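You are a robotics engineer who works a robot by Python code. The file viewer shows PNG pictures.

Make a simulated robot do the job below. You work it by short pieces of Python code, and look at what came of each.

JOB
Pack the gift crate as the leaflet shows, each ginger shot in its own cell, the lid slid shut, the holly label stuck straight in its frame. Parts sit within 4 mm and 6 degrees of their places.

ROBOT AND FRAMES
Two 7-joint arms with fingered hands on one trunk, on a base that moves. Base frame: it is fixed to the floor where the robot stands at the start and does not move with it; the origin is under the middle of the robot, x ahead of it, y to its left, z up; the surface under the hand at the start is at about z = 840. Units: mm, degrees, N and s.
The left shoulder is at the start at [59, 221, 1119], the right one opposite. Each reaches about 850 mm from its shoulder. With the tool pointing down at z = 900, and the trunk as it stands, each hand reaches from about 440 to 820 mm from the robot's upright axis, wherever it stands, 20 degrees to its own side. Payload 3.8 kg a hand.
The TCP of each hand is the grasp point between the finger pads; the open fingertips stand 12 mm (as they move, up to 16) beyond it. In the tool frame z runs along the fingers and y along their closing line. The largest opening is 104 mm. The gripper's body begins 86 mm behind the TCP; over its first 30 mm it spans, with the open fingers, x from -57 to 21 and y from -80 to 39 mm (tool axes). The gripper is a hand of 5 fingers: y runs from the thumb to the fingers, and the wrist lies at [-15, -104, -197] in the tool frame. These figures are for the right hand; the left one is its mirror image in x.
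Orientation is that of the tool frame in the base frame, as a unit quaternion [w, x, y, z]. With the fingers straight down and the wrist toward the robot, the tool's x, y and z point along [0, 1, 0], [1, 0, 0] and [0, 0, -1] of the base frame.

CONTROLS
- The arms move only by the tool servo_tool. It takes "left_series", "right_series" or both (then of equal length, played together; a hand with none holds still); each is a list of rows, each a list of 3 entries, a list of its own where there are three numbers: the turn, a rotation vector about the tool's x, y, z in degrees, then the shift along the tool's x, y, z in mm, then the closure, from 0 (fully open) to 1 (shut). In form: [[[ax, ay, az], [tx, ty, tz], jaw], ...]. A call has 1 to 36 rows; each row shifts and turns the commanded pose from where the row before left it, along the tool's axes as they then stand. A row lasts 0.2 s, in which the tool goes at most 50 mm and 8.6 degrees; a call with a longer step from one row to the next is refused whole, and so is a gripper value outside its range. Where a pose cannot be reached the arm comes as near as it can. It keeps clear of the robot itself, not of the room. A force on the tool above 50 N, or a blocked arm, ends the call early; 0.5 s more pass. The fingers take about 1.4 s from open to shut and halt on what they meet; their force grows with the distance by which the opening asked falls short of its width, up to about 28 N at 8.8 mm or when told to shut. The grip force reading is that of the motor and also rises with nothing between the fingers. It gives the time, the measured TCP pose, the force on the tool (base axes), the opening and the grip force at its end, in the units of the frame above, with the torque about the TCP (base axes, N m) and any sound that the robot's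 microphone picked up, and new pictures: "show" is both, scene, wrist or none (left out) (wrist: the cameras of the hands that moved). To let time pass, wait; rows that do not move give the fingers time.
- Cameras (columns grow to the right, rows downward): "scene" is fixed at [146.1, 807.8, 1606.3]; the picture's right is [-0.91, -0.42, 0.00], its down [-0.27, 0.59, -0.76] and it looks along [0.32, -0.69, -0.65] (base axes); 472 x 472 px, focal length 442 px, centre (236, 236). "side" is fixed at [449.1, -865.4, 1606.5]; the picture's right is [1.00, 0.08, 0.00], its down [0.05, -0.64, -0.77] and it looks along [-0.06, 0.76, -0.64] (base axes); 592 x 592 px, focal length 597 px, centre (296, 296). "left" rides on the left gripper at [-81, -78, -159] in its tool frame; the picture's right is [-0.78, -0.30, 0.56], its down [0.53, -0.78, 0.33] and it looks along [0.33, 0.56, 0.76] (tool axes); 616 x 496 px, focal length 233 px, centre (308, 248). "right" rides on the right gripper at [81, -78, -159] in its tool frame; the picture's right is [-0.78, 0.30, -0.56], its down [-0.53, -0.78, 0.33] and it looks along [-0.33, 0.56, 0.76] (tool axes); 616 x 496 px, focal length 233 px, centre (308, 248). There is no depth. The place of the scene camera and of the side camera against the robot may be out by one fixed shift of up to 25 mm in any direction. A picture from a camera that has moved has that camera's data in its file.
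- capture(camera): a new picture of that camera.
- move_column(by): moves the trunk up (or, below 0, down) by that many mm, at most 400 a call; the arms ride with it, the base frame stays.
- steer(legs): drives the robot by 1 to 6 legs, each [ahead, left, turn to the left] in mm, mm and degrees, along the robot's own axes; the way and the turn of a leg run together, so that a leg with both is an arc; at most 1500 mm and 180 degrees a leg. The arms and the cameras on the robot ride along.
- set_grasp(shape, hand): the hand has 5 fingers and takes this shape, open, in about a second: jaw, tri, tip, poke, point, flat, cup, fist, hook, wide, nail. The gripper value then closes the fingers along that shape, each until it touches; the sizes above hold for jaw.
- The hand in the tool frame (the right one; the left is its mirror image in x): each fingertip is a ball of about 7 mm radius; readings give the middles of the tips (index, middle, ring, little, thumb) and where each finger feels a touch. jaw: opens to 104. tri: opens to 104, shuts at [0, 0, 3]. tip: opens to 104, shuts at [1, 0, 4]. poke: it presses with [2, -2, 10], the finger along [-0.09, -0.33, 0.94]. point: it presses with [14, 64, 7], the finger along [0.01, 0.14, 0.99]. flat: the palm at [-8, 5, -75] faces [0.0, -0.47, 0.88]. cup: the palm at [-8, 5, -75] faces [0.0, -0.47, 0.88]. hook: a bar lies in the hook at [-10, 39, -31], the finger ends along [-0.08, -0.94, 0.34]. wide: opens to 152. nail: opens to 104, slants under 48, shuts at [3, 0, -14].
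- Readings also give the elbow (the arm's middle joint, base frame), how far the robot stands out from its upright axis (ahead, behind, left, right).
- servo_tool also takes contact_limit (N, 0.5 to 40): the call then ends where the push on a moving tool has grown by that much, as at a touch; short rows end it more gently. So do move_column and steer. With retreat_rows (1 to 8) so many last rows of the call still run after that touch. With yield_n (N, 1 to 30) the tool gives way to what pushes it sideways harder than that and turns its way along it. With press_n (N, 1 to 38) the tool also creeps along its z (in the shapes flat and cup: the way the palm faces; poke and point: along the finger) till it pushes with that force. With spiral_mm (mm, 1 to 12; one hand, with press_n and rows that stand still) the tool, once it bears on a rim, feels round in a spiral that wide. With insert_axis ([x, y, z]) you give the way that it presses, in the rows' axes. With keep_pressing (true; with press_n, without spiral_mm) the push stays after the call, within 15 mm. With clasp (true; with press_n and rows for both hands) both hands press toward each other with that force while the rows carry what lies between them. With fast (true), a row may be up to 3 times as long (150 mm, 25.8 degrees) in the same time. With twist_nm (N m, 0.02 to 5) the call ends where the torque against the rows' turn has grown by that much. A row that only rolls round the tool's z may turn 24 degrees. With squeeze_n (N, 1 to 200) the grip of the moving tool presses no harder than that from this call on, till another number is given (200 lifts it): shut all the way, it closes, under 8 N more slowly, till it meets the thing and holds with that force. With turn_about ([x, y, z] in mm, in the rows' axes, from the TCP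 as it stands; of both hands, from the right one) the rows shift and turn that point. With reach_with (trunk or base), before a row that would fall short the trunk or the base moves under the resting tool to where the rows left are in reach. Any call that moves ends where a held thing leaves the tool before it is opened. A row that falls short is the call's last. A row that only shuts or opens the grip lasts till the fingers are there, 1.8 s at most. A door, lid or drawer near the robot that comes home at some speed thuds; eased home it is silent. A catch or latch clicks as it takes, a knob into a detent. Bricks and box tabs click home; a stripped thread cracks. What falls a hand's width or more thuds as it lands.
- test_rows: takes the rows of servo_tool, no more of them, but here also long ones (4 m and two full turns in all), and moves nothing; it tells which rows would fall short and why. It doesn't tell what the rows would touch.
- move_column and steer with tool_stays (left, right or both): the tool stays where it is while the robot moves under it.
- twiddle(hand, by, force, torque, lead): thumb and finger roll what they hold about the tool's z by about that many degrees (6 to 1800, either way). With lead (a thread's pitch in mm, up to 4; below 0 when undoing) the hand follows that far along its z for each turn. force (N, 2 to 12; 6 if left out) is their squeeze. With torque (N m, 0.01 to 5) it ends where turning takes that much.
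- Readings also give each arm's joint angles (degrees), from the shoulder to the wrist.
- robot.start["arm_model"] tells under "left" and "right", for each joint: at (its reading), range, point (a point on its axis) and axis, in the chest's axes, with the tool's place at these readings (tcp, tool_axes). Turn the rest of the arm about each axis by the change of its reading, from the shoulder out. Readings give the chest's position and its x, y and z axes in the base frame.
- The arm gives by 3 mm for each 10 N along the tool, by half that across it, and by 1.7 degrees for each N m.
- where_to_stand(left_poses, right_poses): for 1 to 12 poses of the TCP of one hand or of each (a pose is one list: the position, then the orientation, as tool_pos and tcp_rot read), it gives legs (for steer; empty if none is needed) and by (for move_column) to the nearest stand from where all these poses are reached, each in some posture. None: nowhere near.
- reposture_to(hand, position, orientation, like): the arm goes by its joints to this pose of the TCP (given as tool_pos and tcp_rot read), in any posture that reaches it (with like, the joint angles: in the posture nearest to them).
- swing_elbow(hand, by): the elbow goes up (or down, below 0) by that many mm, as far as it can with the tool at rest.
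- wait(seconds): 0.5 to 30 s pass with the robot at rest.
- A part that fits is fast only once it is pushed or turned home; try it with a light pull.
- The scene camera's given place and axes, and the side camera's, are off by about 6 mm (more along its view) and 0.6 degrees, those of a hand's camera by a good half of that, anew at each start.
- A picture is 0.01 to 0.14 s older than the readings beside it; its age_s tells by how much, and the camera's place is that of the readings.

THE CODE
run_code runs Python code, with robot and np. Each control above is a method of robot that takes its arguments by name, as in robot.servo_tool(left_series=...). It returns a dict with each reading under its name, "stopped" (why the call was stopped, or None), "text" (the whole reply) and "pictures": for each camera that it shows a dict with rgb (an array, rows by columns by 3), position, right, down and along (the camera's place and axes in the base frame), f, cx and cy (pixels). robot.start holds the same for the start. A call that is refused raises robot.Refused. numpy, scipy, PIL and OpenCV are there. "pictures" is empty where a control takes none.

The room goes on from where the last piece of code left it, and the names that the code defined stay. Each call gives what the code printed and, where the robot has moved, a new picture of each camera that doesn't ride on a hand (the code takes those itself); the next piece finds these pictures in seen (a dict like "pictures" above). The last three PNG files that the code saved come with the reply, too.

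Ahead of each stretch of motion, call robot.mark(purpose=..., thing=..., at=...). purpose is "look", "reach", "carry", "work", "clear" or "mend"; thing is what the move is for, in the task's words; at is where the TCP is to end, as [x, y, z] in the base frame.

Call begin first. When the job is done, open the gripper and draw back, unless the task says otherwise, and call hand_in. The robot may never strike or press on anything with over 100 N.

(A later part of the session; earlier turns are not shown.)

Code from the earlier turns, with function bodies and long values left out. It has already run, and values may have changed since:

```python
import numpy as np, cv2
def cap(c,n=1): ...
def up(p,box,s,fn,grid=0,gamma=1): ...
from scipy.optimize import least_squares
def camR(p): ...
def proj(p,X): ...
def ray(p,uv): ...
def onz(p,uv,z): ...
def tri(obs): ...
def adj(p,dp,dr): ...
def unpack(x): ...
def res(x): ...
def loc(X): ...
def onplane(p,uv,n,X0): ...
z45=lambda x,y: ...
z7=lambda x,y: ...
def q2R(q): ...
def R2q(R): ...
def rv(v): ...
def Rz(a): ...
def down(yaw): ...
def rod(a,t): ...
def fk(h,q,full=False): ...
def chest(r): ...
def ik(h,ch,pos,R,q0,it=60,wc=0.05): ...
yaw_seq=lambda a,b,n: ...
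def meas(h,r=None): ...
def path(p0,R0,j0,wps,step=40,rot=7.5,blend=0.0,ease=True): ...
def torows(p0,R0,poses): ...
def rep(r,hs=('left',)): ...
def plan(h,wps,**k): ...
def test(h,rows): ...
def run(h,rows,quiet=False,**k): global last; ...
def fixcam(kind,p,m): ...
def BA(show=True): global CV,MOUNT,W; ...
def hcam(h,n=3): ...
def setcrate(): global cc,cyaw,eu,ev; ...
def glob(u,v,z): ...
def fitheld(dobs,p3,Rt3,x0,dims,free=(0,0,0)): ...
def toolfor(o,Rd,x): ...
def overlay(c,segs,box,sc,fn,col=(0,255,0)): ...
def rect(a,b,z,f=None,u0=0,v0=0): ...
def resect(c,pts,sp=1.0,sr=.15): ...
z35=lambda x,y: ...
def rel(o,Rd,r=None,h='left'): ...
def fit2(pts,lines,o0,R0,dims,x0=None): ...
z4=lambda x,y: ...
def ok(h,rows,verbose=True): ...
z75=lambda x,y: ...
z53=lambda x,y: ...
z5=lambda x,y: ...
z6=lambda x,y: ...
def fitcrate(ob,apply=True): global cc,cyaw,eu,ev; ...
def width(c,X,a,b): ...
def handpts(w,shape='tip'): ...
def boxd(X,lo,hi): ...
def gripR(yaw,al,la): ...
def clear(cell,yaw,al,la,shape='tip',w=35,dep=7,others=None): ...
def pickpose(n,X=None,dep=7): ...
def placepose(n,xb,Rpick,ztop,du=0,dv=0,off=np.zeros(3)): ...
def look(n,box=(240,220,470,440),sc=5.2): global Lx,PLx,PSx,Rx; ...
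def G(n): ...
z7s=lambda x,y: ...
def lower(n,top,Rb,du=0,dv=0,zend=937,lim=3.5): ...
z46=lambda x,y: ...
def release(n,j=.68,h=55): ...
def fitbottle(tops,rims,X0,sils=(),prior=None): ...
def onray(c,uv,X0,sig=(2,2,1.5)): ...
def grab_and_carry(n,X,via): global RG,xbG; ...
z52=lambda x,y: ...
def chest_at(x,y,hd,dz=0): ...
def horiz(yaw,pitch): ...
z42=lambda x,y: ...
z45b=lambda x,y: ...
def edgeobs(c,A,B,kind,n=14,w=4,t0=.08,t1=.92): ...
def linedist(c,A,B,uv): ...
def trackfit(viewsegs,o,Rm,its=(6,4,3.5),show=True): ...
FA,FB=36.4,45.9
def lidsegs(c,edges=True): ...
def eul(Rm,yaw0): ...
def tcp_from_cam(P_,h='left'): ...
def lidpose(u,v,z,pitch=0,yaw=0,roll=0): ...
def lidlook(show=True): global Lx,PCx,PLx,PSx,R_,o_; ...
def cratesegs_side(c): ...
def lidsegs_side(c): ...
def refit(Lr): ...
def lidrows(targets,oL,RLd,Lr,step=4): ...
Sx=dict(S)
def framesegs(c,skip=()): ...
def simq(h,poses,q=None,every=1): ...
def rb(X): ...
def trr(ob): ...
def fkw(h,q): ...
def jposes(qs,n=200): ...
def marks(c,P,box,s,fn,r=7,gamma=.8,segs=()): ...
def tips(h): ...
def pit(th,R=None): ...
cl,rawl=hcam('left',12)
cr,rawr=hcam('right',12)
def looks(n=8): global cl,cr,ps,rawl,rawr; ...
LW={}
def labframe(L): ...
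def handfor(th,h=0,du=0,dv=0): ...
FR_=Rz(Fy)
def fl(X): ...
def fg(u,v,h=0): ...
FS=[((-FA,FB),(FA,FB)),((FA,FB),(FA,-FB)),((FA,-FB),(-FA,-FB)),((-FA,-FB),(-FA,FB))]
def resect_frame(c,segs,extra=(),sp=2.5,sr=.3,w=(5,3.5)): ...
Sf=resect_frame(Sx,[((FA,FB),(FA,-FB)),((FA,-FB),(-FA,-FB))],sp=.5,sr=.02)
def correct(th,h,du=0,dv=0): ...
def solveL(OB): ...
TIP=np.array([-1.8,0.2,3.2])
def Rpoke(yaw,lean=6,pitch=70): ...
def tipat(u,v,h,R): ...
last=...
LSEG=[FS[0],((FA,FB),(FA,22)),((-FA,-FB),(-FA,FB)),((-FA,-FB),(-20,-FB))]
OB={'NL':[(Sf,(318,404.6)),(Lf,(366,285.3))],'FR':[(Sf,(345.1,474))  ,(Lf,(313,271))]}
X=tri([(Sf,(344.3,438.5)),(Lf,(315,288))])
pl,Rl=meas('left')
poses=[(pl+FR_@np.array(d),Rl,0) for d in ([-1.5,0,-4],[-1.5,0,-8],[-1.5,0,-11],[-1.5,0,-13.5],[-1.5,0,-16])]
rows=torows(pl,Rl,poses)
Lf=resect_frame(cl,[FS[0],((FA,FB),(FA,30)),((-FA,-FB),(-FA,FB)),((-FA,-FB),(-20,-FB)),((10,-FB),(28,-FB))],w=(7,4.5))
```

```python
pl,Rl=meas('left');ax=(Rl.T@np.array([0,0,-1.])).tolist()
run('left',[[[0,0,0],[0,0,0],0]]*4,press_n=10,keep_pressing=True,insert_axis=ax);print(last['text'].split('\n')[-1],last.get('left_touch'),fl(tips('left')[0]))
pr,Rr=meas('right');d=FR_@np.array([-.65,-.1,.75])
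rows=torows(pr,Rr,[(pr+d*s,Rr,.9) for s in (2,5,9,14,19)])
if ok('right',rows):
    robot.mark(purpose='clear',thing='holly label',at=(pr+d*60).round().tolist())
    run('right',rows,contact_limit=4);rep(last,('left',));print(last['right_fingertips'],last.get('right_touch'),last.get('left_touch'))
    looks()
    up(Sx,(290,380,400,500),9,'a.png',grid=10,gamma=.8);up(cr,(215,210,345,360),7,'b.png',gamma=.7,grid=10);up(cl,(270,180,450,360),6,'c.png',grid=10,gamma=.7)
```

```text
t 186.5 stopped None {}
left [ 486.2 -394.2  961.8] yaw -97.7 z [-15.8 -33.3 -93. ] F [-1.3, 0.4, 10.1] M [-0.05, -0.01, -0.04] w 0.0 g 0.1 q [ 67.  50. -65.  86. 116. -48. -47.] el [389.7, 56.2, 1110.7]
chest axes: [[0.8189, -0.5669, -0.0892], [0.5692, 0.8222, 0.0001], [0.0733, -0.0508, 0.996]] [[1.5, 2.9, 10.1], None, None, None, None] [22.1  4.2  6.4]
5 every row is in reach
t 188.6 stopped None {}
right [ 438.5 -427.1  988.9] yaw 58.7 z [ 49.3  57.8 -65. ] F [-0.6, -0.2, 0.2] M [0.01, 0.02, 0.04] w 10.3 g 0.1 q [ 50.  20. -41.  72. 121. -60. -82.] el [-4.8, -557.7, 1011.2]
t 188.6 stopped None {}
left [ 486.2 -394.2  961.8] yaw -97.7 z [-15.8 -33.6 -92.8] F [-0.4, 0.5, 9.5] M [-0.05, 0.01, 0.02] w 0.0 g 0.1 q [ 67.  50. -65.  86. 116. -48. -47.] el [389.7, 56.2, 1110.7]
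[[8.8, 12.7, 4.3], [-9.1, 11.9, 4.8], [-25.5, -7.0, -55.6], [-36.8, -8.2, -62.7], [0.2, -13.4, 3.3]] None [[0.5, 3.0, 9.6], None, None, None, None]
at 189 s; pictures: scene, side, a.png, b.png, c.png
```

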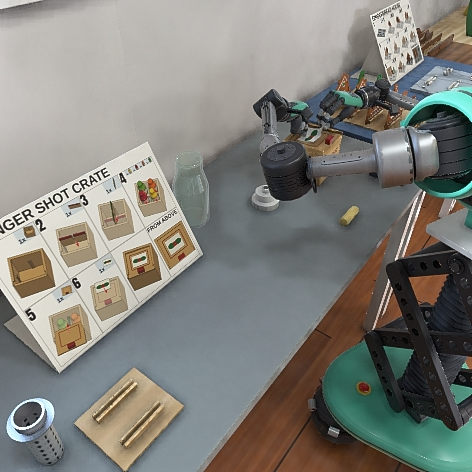

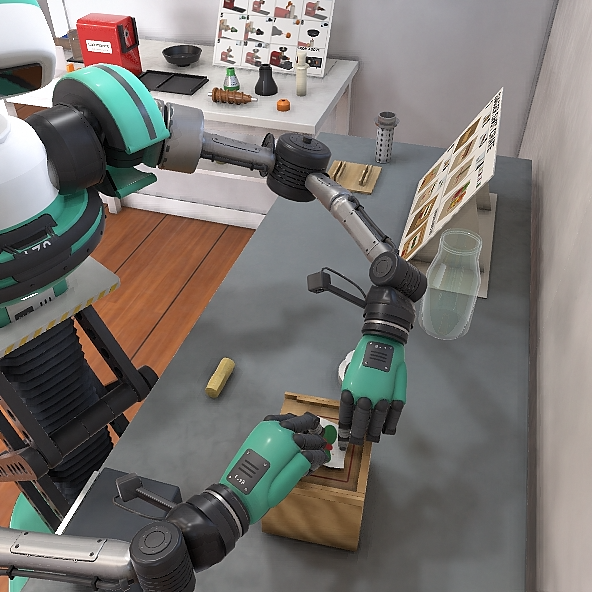

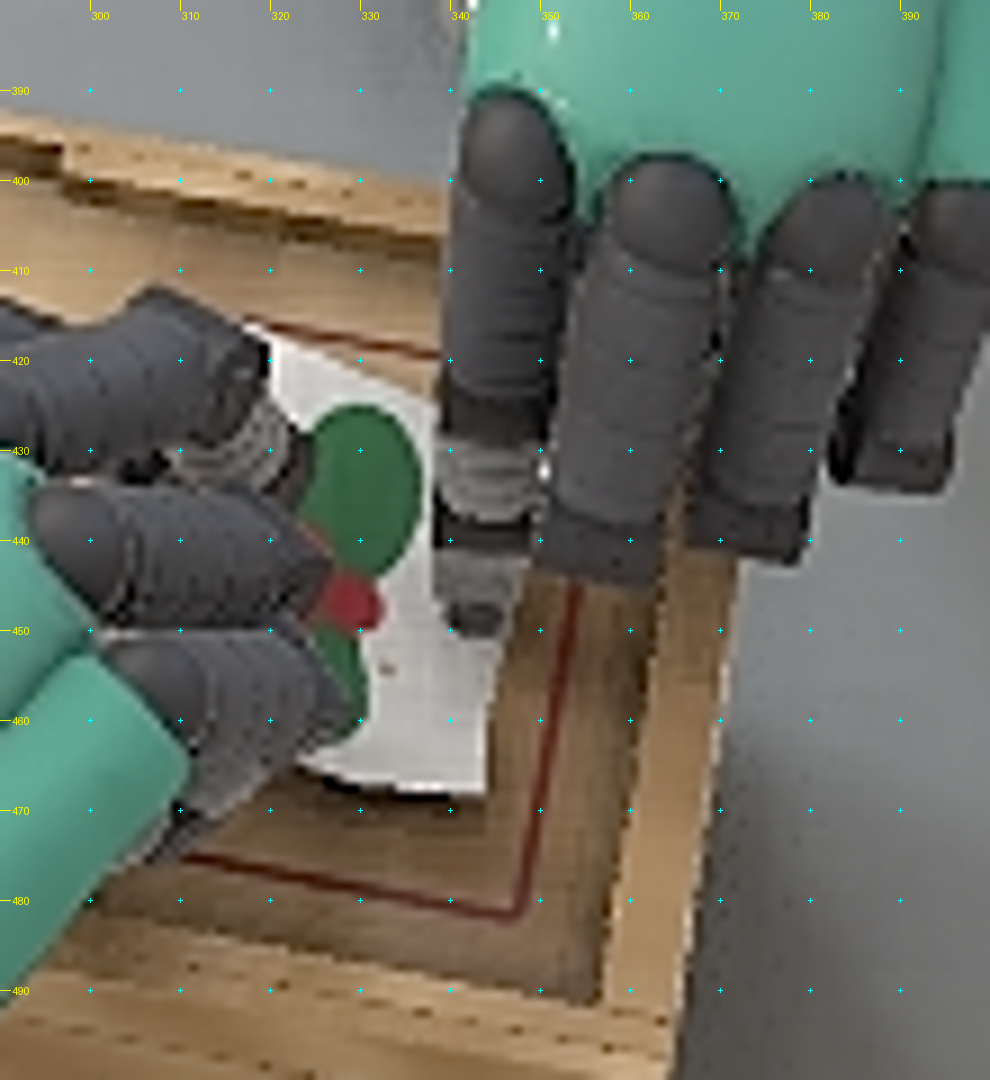

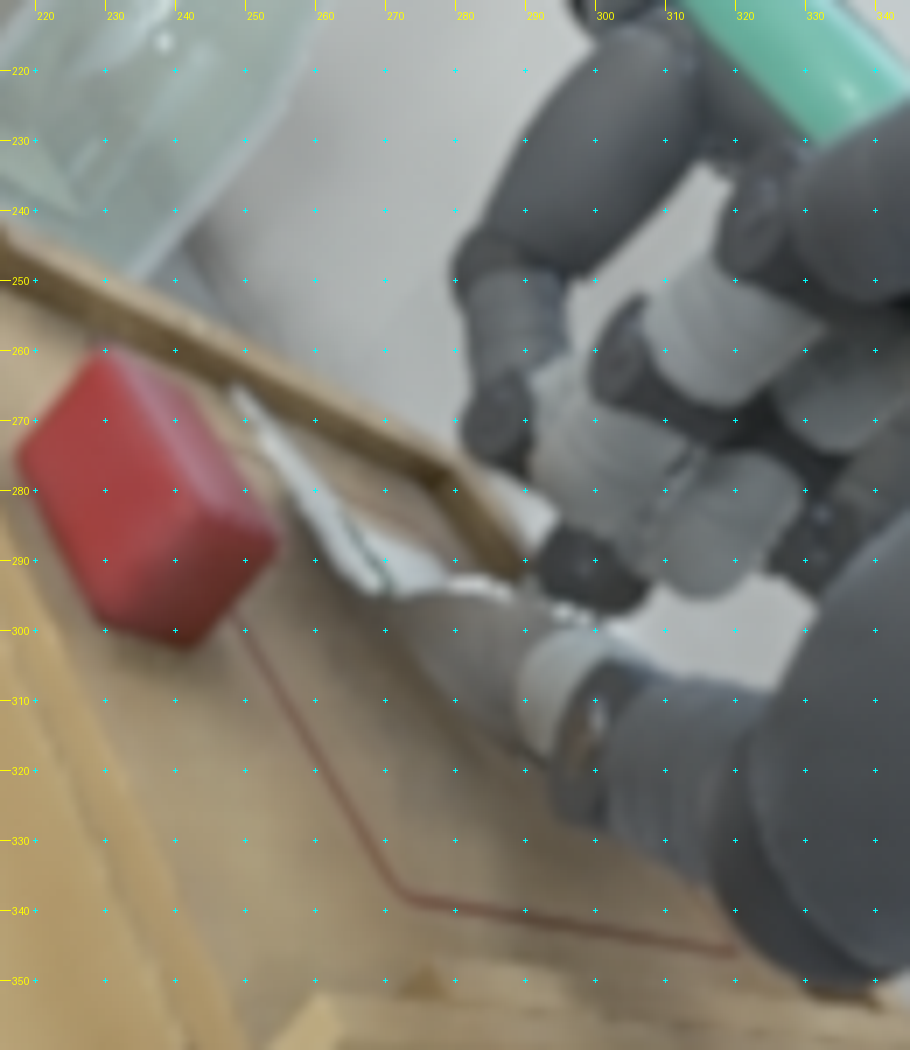

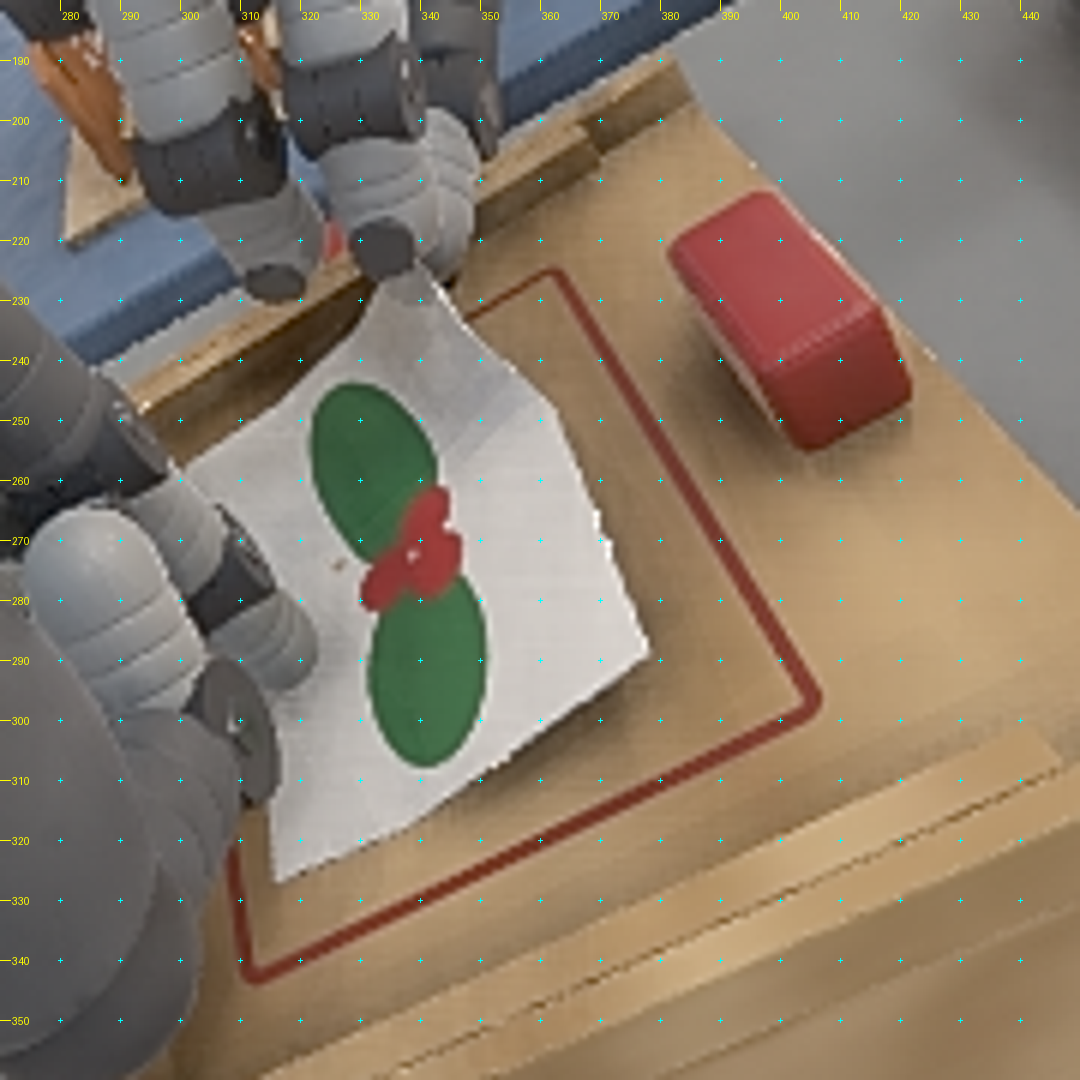

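```python
pr,Rr=meas('right')
away=np.array([330,-540,1090.])
poses=path(pr,Rr,.9,[(pr+FR_@np.array([-18,-14,3]),Rr,.9)],step=7,ease=False)
poses+=path(poses[-1][0],Rr,.9,[(pr+FR_@np.array([-35,-35,30]),Rr,.85),(away,Rr,.5)],step=32,blend=.5)
rows=torows(pr,Rr,poses)
if ok('right',rows):
    robot.mark(purpose='clear',thing='holly label',at=away.tolist())
    run('right',rows);rep(last,('left',));print(last.get('right_touch'),last.get('left_touch'))
    looks()
    up(Sx,(270,380,400,500),8,'a.png',grid=10,gamma=.9);up(cr,None,1.7,'b.png',gamma=.8);up(cl,(270,180,450,360),6,'c.png',grid=10,gamma=.9)
```

```text
11 every row is in reach
t 191.3 stopped None {}
right [ 328.5 -540.4 1088.7] yaw 58.7 z [ 49.7  57.4 -65.1] F [-0.7, 0.8, 0.4] M [0.02, -0.01, 0.02] w 48.7 g 0.0 q [ 49.  41. -29.  86. 131. -70. -72.] el [-91.6, -619.4, 1046.6]
t 191.3 stopped None {}
left [ 487.2 -395.3  962. ] yaw -97.7 z [-15.6 -33.8 -92.8] F [0.5, -2.9, 10.3] M [-0.08, 0.0, 0.01] w 0.0 g 0.0 q [ 67.  50. -65.  86. 116. -48. -47.] el [388.5, 53.5, 1110.4]
None [[1.6, 1.0, 9.6], None, None, None, None]
at 191 s; pictures: scene, side, a.png, b.png, c.png
```

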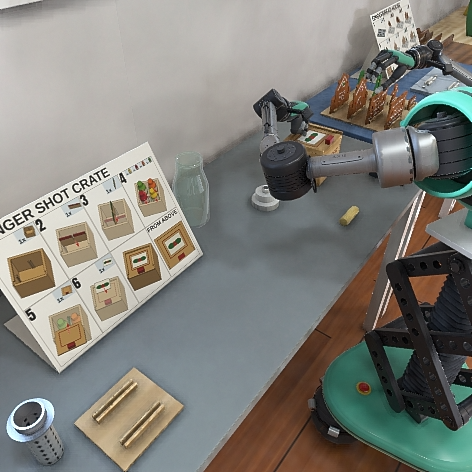

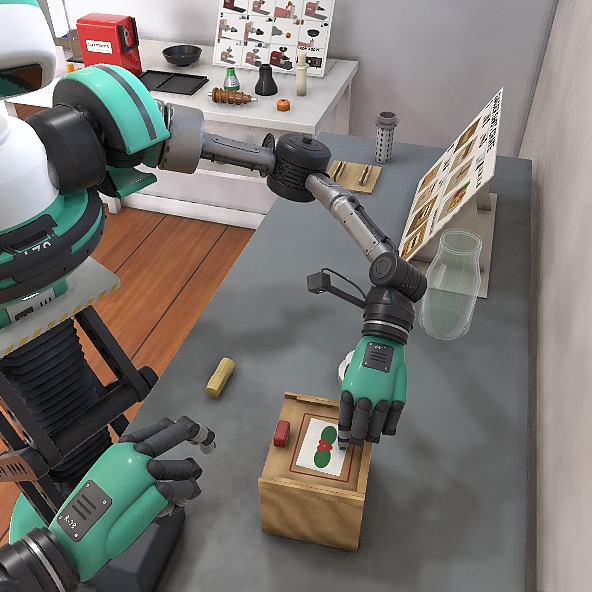

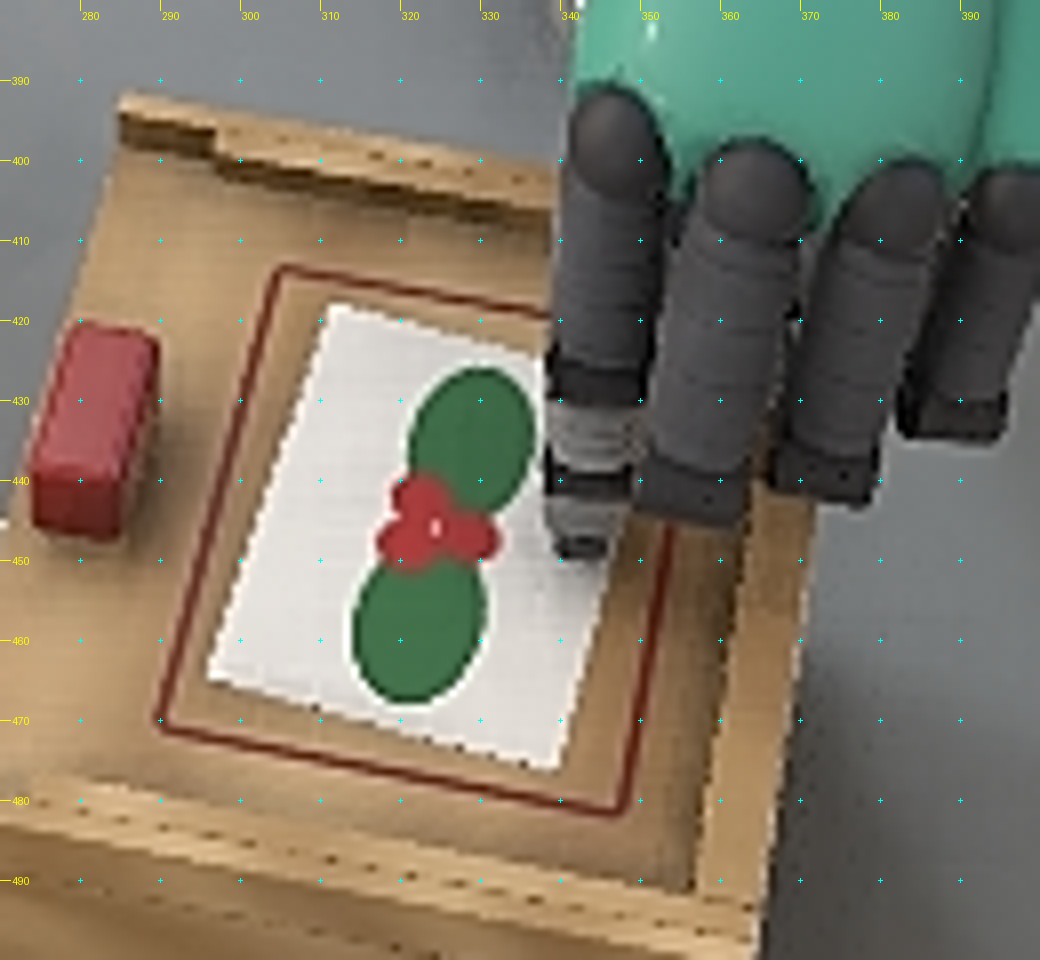

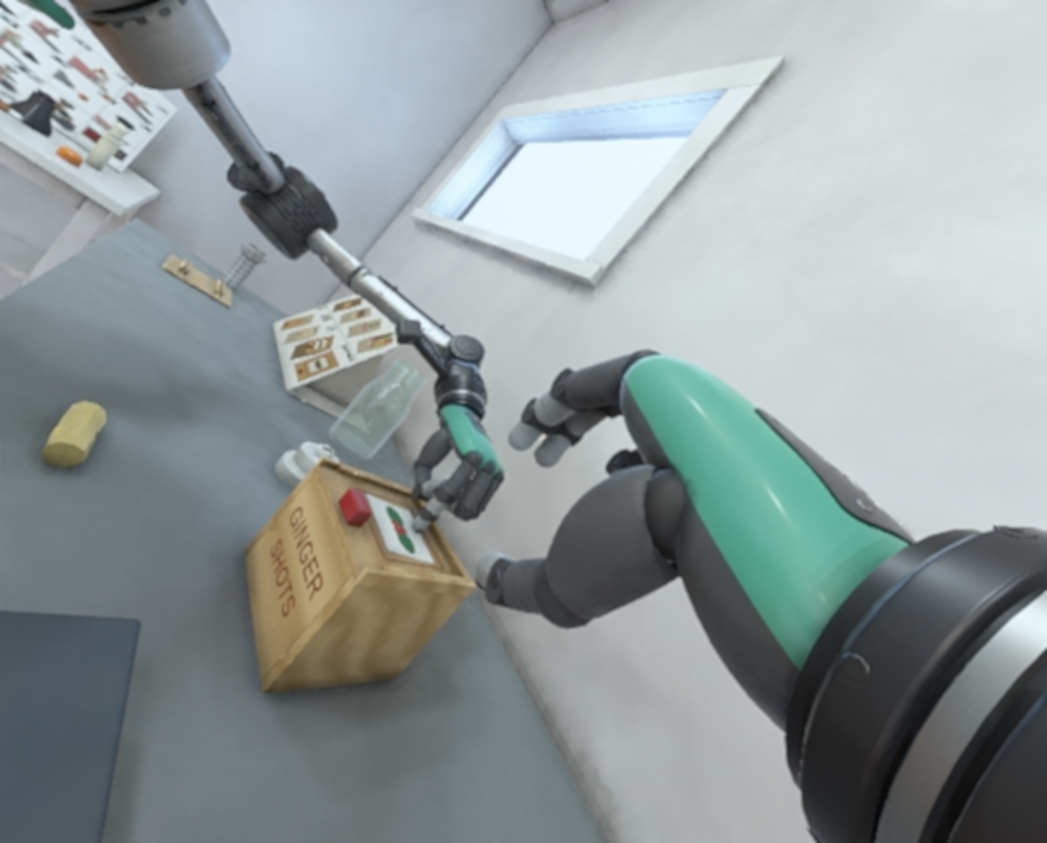

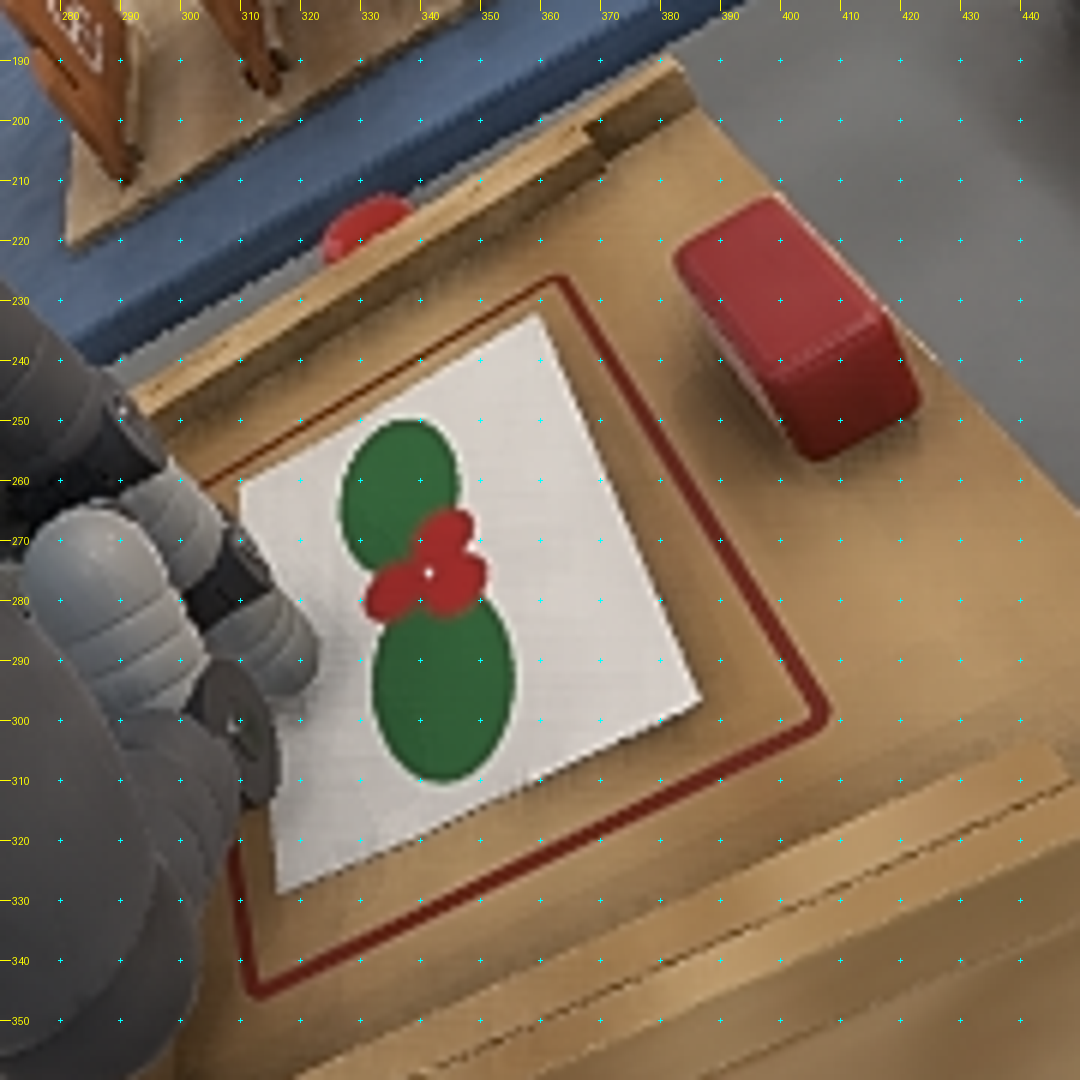

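```python
def labpose(cams,x0=(0,0,0,.6),skip=()):
    x=np.array(x0,float);HA,HB=28.25,38.25
    def P(x,a,b): return fg(*(x[:2]+Rz(x[2])[:2,:2]@[a,b]),x[3])
    for w in (3.5,2.5):
        O=[(c,A,B,np.array(edgeobs(c,P(x,*A),P(x,*B),'edge',w=w))) for c,sg in cams for A,B in sg];O=[o for o in O if len(o[3])]
        f=lambda x:np.r_[np.concatenate([linedist(c,P(x,*A),P(x,*B),U) for c,A,B,U in O]),(x[3]-.6)*.3]
        s=least_squares(f,x,loss='cauchy',f_scale=.4);x=s.x
    print('label u,v,turn,h',x.round(2).tolist(),[round(float(np.median(linedist(c,P(x,*A),P(x,*B),U))),1) for c,A,B,U in O]);return x
HA,HB=28.25,38.25
Sf=resect_frame(Sx,[((FA,-10),(FA,-FB)),FS[2],FS[3],((-FA,FB),(5,FB))],sp=.7,sr=.02)
Lf=resect_frame(cl,[FS[0],((FA,FB),(FA,30)),FS[3],((-FA,-FB),(28,-FB))],w=(5,4))
OB={'NL':[(Sf,(311.4,417.5)),(Lf,(387,297))],'NR':[(Sf,(295.7,464.7)),(Lf,(359.8,232))],'FR':[(Sf,(339.6,476.2)),(Lf,(309.8,260.8))]}
for n,ob in OB.items(): X=tri(ob);print(n,fl(X).round(1),[(proj(c,X)-uv).round(1).tolist() for c,uv in ob])
print('FL',fl(onz(Lf,(316.2,329.3),954.)).round(1))
xl=labpose([(Sf,[((-HA,HB),(-HA,-HB)),((-HA,-HB),(HA,-HB)),((HA,-HB),(HA,-8)),((-HA,HB),(5,HB))]),(Lf,[((-HA,HB),(-HA,-HB)),((-HA,-HB),(HA,-HB)),((-HA,HB),(HA,HB)),((HA,HB),(HA,25))])],x0=(0,-1,-2,1))
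```

```text
resect [-0.16, 0.47, 0.05, 0.0, -0.0, -0.0] [(14, 0.08), (14, -0.13), (14, 0.09), (14, -0.17)]
resect [-1.36, -0.79, 0.18, -0.2, 0.13, 0.1] [(14, -0.01), (13, 0.0), (14, 0.02), (14, 0.02)]
NL [-25.8  39.2   2.9] [[-0.0, -0.0], [-0.1, 0.0]]
NR [-30.8 -37.2   2.3] [[-0.1, -0.0], [-0.1, 0.1]]
FR [ 25.2 -40.6   0.5] [[-0.2, 0.0], [-0.2, 0.1]]
FL [30.7 35.3  0.7]
label u,v,turn,h [-0.27, -0.89, -3.33, 1.38] [0.1, 0.1, -0.0, -0.2, -0.3, 0.1, 0.1, 0.1]
at 191 s; pictures: none, as the robot has not moved
```

```python
pl,Rl=meas('left');up_=Rl.T@np.array([0,0,1.])
cp=(np.array(last['left_fingertips'][0])-6.5*up_).tolist()
rows=[[(2.0*up_).tolist(),[0,0,0],0]]*2+[[(1.0*up_).tolist(),[0,0,0],0]]
robot.mark(purpose='work',thing='holly label',at=pl.round().tolist())
run('left',rows,press_n=8,keep_pressing=True,insert_axis=(-up_).tolist(),turn_about=cp);print(last.get('left_touch'),fl(tips('left')[0]))
looks()
def relab(x0):
    global Sf,Lf
    Sf=resect_frame(Sx,[((FA,-10),(FA,-FB)),FS[2],FS[3],((-FA,FB),(5,FB))],sp=.7,sr=.02)
    Lf=resect_frame(cl,[FS[0],FS[3],((-FA,-FB),(28,-FB))],w=(6,4))
    return labpose([(Sf,[((-HA,HB),(-HA,-HB)),((-HA,-HB),(HA,-HB)),((HA,-HB),(HA,-8)),((-HA,HB),(5,HB))]),(Lf,[((-HA,HB),(-HA,-HB)),((-HA,-HB),(HA,-HB)),((-HA,HB),(HA,HB))])],x0=x0)
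xl=relab((0,-1,-2,1))
up(Sx,(270,380,400,500),8,'a.png',grid=10,gamma=.9);up(cl,(270,180,450,360),6,'c.png',grid=10,gamma=.9)
```

```text
t 192.4 stopped None {}
left [ 486.  -394.1  962. ] yaw -92.7 z [-12.6 -34.7 -92.9] F [-0.4, -3.3, 8.6] M [-0.04, 0.0, 0.04] w 0.0 g 0.0 q [ 67.  52. -66.  90. 111. -43. -40.] el [388.7, 63.8, 1110.3]
[[0.1, -2.5, 8.8], None, None, None, None] [21.2  8.   6.1]
resect [-0.13, 0.4, 0.02, -0.0, -0.0, -0.0] [(14, 0.08), (14, -0.13), (14, 0.09), (14, -0.2)]
resect [-0.79, -1.42, -0.47, -0.03, 0.0, -0.02] [(14, -0.0), (14, -0.01), (14, -0.01)]
label u,v,turn,h [-0.21, -0.95, -3.82, 0.79] [-0.1, -0.1, -0.0, 0.0, 0.0, -0.4, 0.1]
at 193 s; pictures: scene, side, a.png, c.png
```

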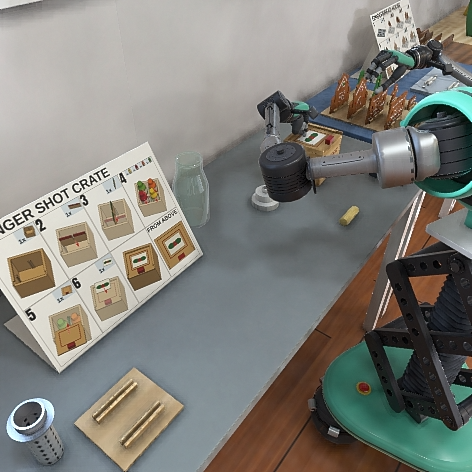

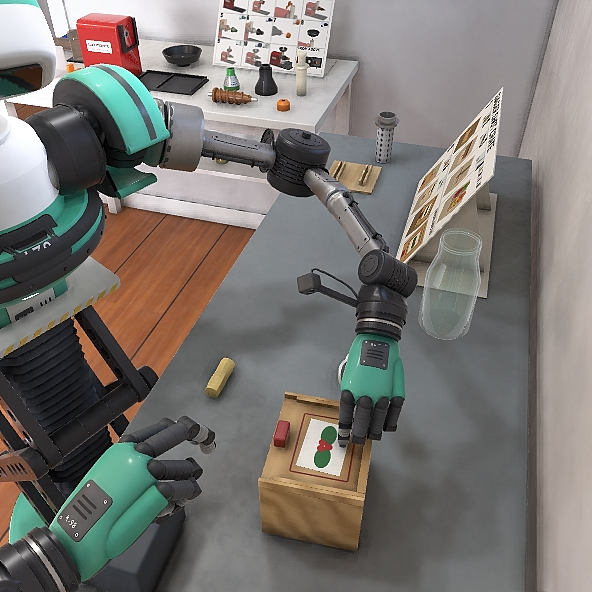

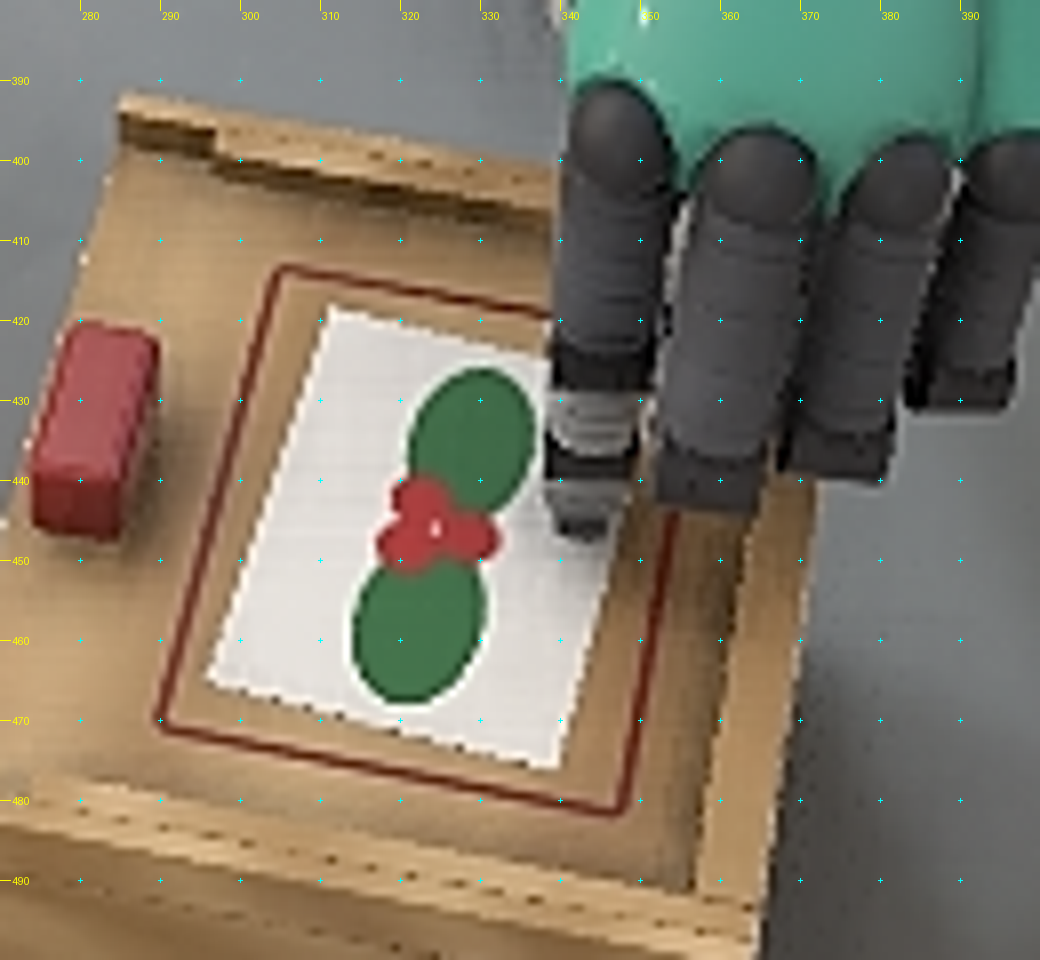

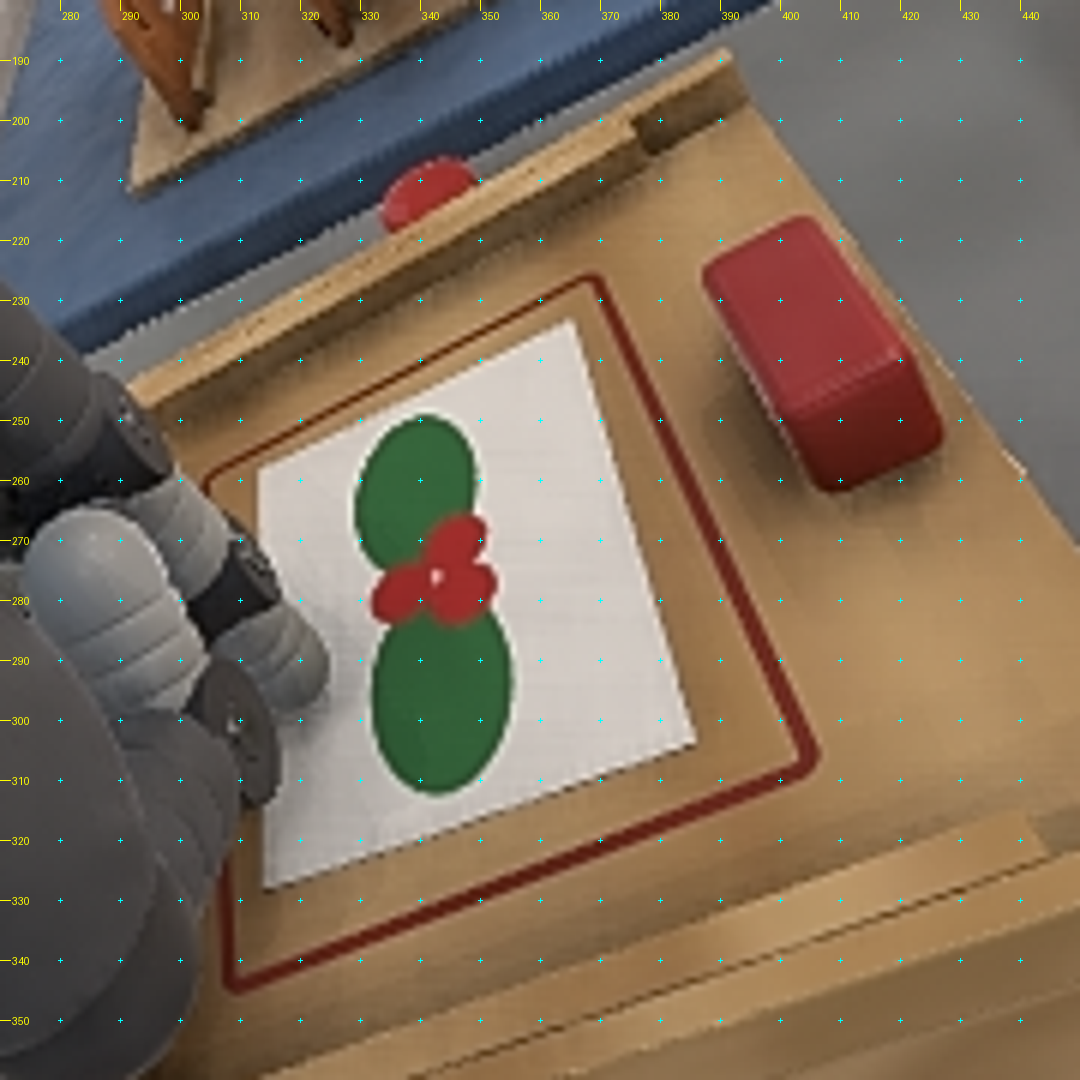

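```python
pl,Rl=meas('left');Rq=Rl.copy();dn=(Rl.T@np.array([0,0,-1.])).tolist()
def lp(a,b,h):
    u,v=xl[:2]+Rz(xl[2])[:2,:2]@[a,b];return fg(u+.3,v+1.5,h)-Rq@TIP
poses=path(pl,Rl,0,[(pl+[0,0,13],Rq,0),(lp(-23.5,33,15),Rq,0),(lp(-23.5,33,7.5),Rq,0)],step=16,blend=.3)
rows=torows(pl,Rl,poses)
if ok('left',rows):
    robot.mark(purpose='work',thing='holly label',at=lp(23.5,33,7).round().tolist())
    run('left',rows);print(fl(tips('left')[0]).round(1),last.get('left_touch'))
    st=Rq.T@(lp(-23.5,28,7)-lp(-23.5,33,7))
    rows=[[[0,0,0],[0,0,0],0]]*3+[[[0,0,0],st.tolist(),0]]*4
    run('left',rows,press_n=7,keep_pressing=True,insert_axis=dn);print(fl(tips('left')[0]).round(1),last.get('left_touch'),last['left_fingertips'][0])
    looks(5)
    up(Sx,(250,370,400,560),5,'a.png',grid=10,gamma=.9);up(cl,(230,160,450,380),5,'c.png',grid=10,gamma=.9)
```

```text
6 every row is in reach
t 194.1 stopped None {}
left [ 448.5 -358.8  962.3] yaw -92.8 z [-12.6 -34.5 -93. ] F [0.5, 1.0, 5.1] M [-0.01, 0.0, 0.01] w 0.0 g 0.1 q [ 63.  62. -66. 104. 109. -39. -35.] el [371.9, 114.7, 1118.4]
[-19.6  35.3   6.8] [[0.6, 1.6, 9.0], None, None, None, None]
t 196.0 stopped None {}
left [ 443.1 -376.3  962.2] yaw -92.8 z [-12.6 -34.5 -93. ] F [0.4, 1.6, 7.1] M [-0.02, -0.02, -0.01] w 0.0 g 0.0 q [ 64.  59. -67. 102. 106. -39. -32.] el [378.3, 97.6, 1115.1]
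[-24.5  19.4   6.3] [[3.1, 0.8, 8.5], None, None, None, None] [-3.6, -2.4, 2.3]
at 196 s; pictures: scene, side, a.png, c.png
```

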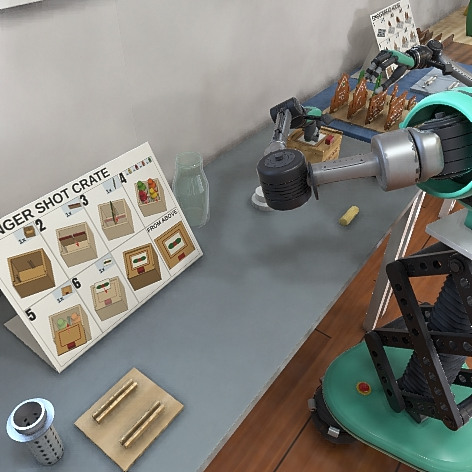

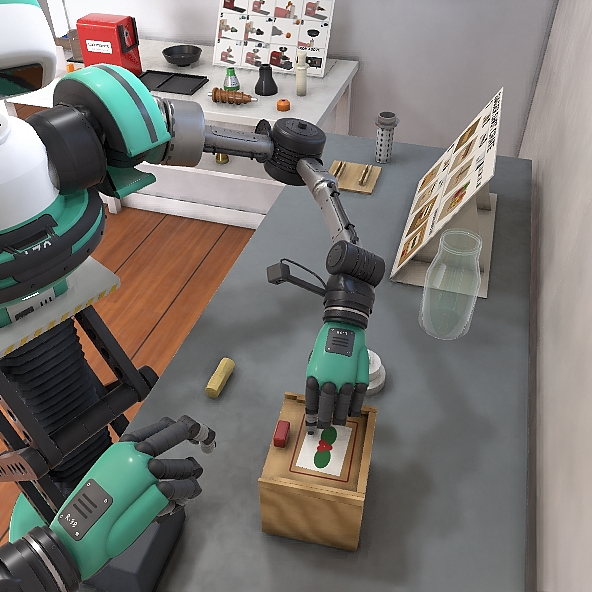

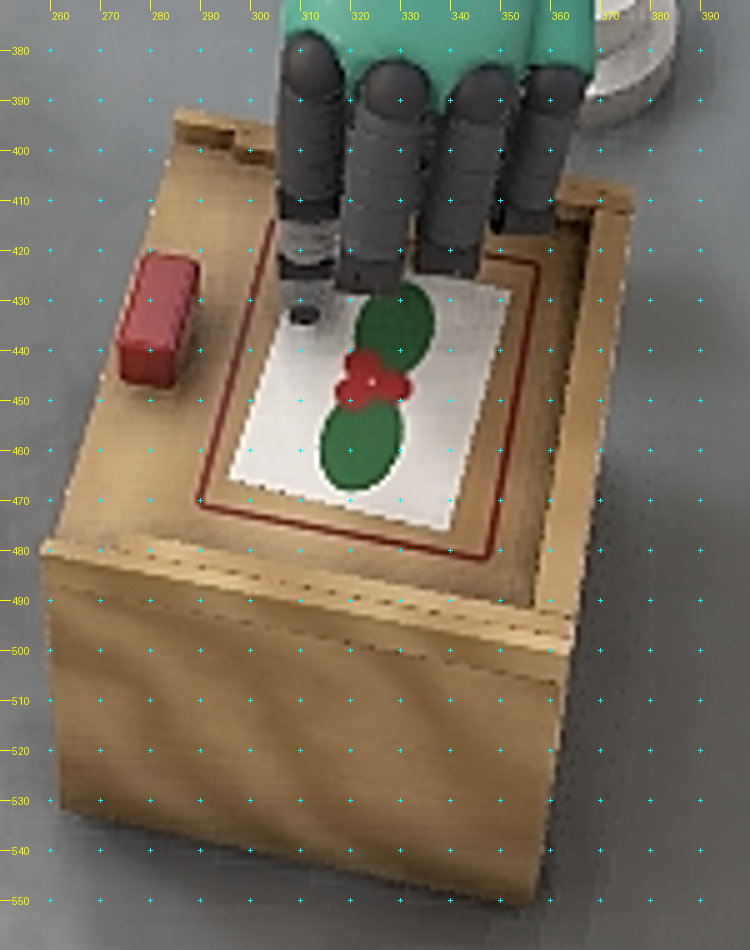

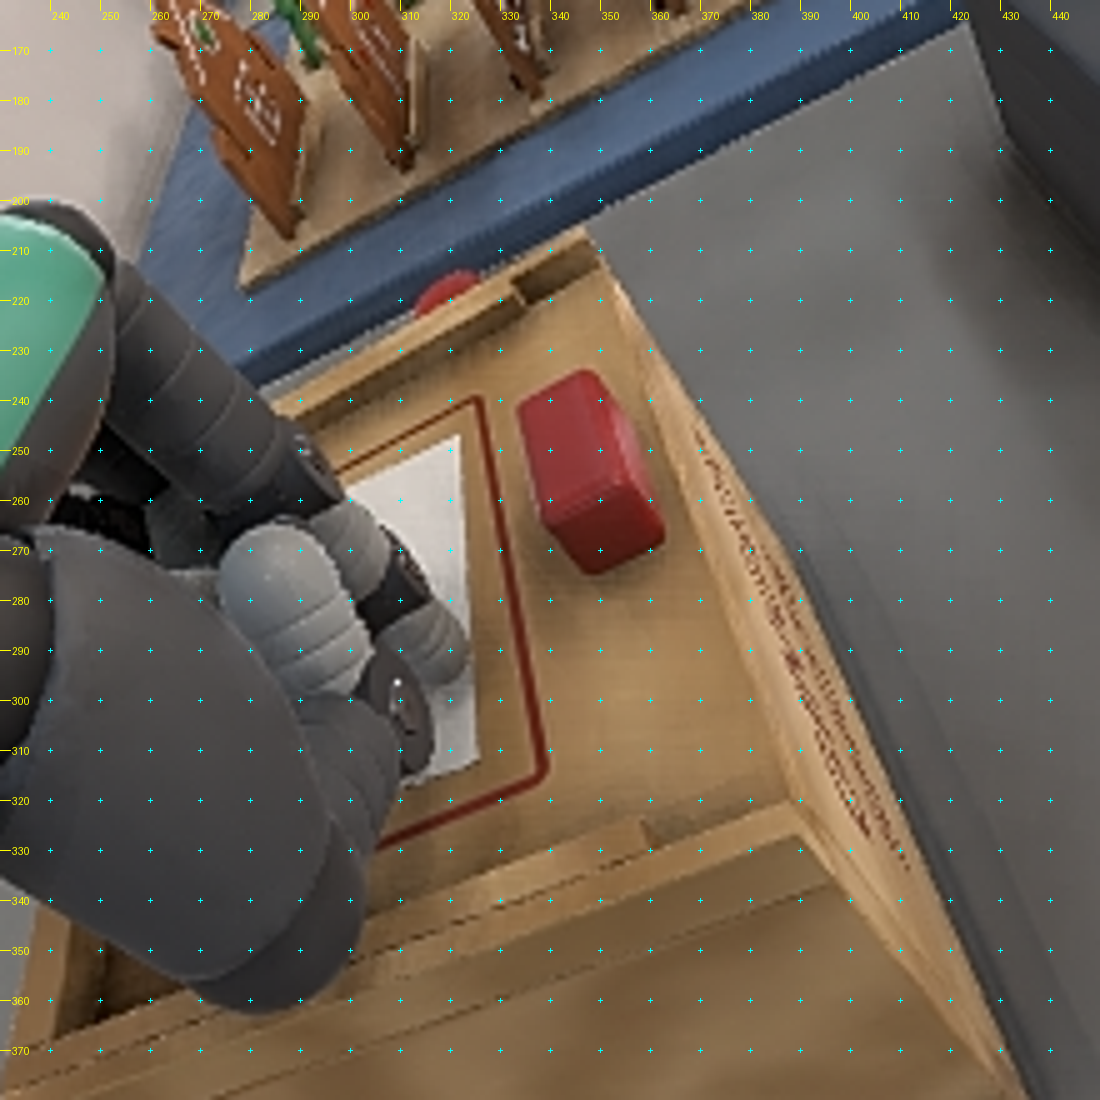

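```python
def wipe(cur,ptsab,step=8):
    rows=[];c_=np.array(cur,float)
    for q in ptsab:
        q=np.array(q,float);n=int(np.ceil(np.linalg.norm(q-c_)/step));d=Rq.T@(lp(*q,7)-lp(*c_,7))/n
        rows+=[[[0,0,0],d.tolist(),0]]*n;c_=q
    return rows
rows=wipe((-23.5,14),[(-23.5,-34),(-8.5,-34),(-8.5,34)])
if ok('left',rows):
    run('left',rows,press_n=7,keep_pressing=True,insert_axis=dn);print(fl(tips('left')[0]).round(1),last.get('left_touch'))
    looks(5)
    up(Sx,(250,370,400,560),5,'a.png',grid=10,gamma=.9);up(cl,(230,160,450,380),5,'c.png',grid=10,gamma=.9)
```

```text
17 every row is in reach
t 199.9 stopped None {}
left [ 463.4 -363.8  961.8] yaw -92.8 z [-12.6 -34.9 -92.8] F [3.3, -4.4, 8.7] M [-0.13, 0.03, 0.01] w 0.0 g 0.0 q [ 61.  60. -62. 100. 110. -41. -38.] el [375.6, 102.3, 1113.9]
[-5.9 32.3  5.9] [[1.4, 1.9, 9.6], None, None, None, None]
at 200 s; pictures: scene, side, a.png, c.png
```

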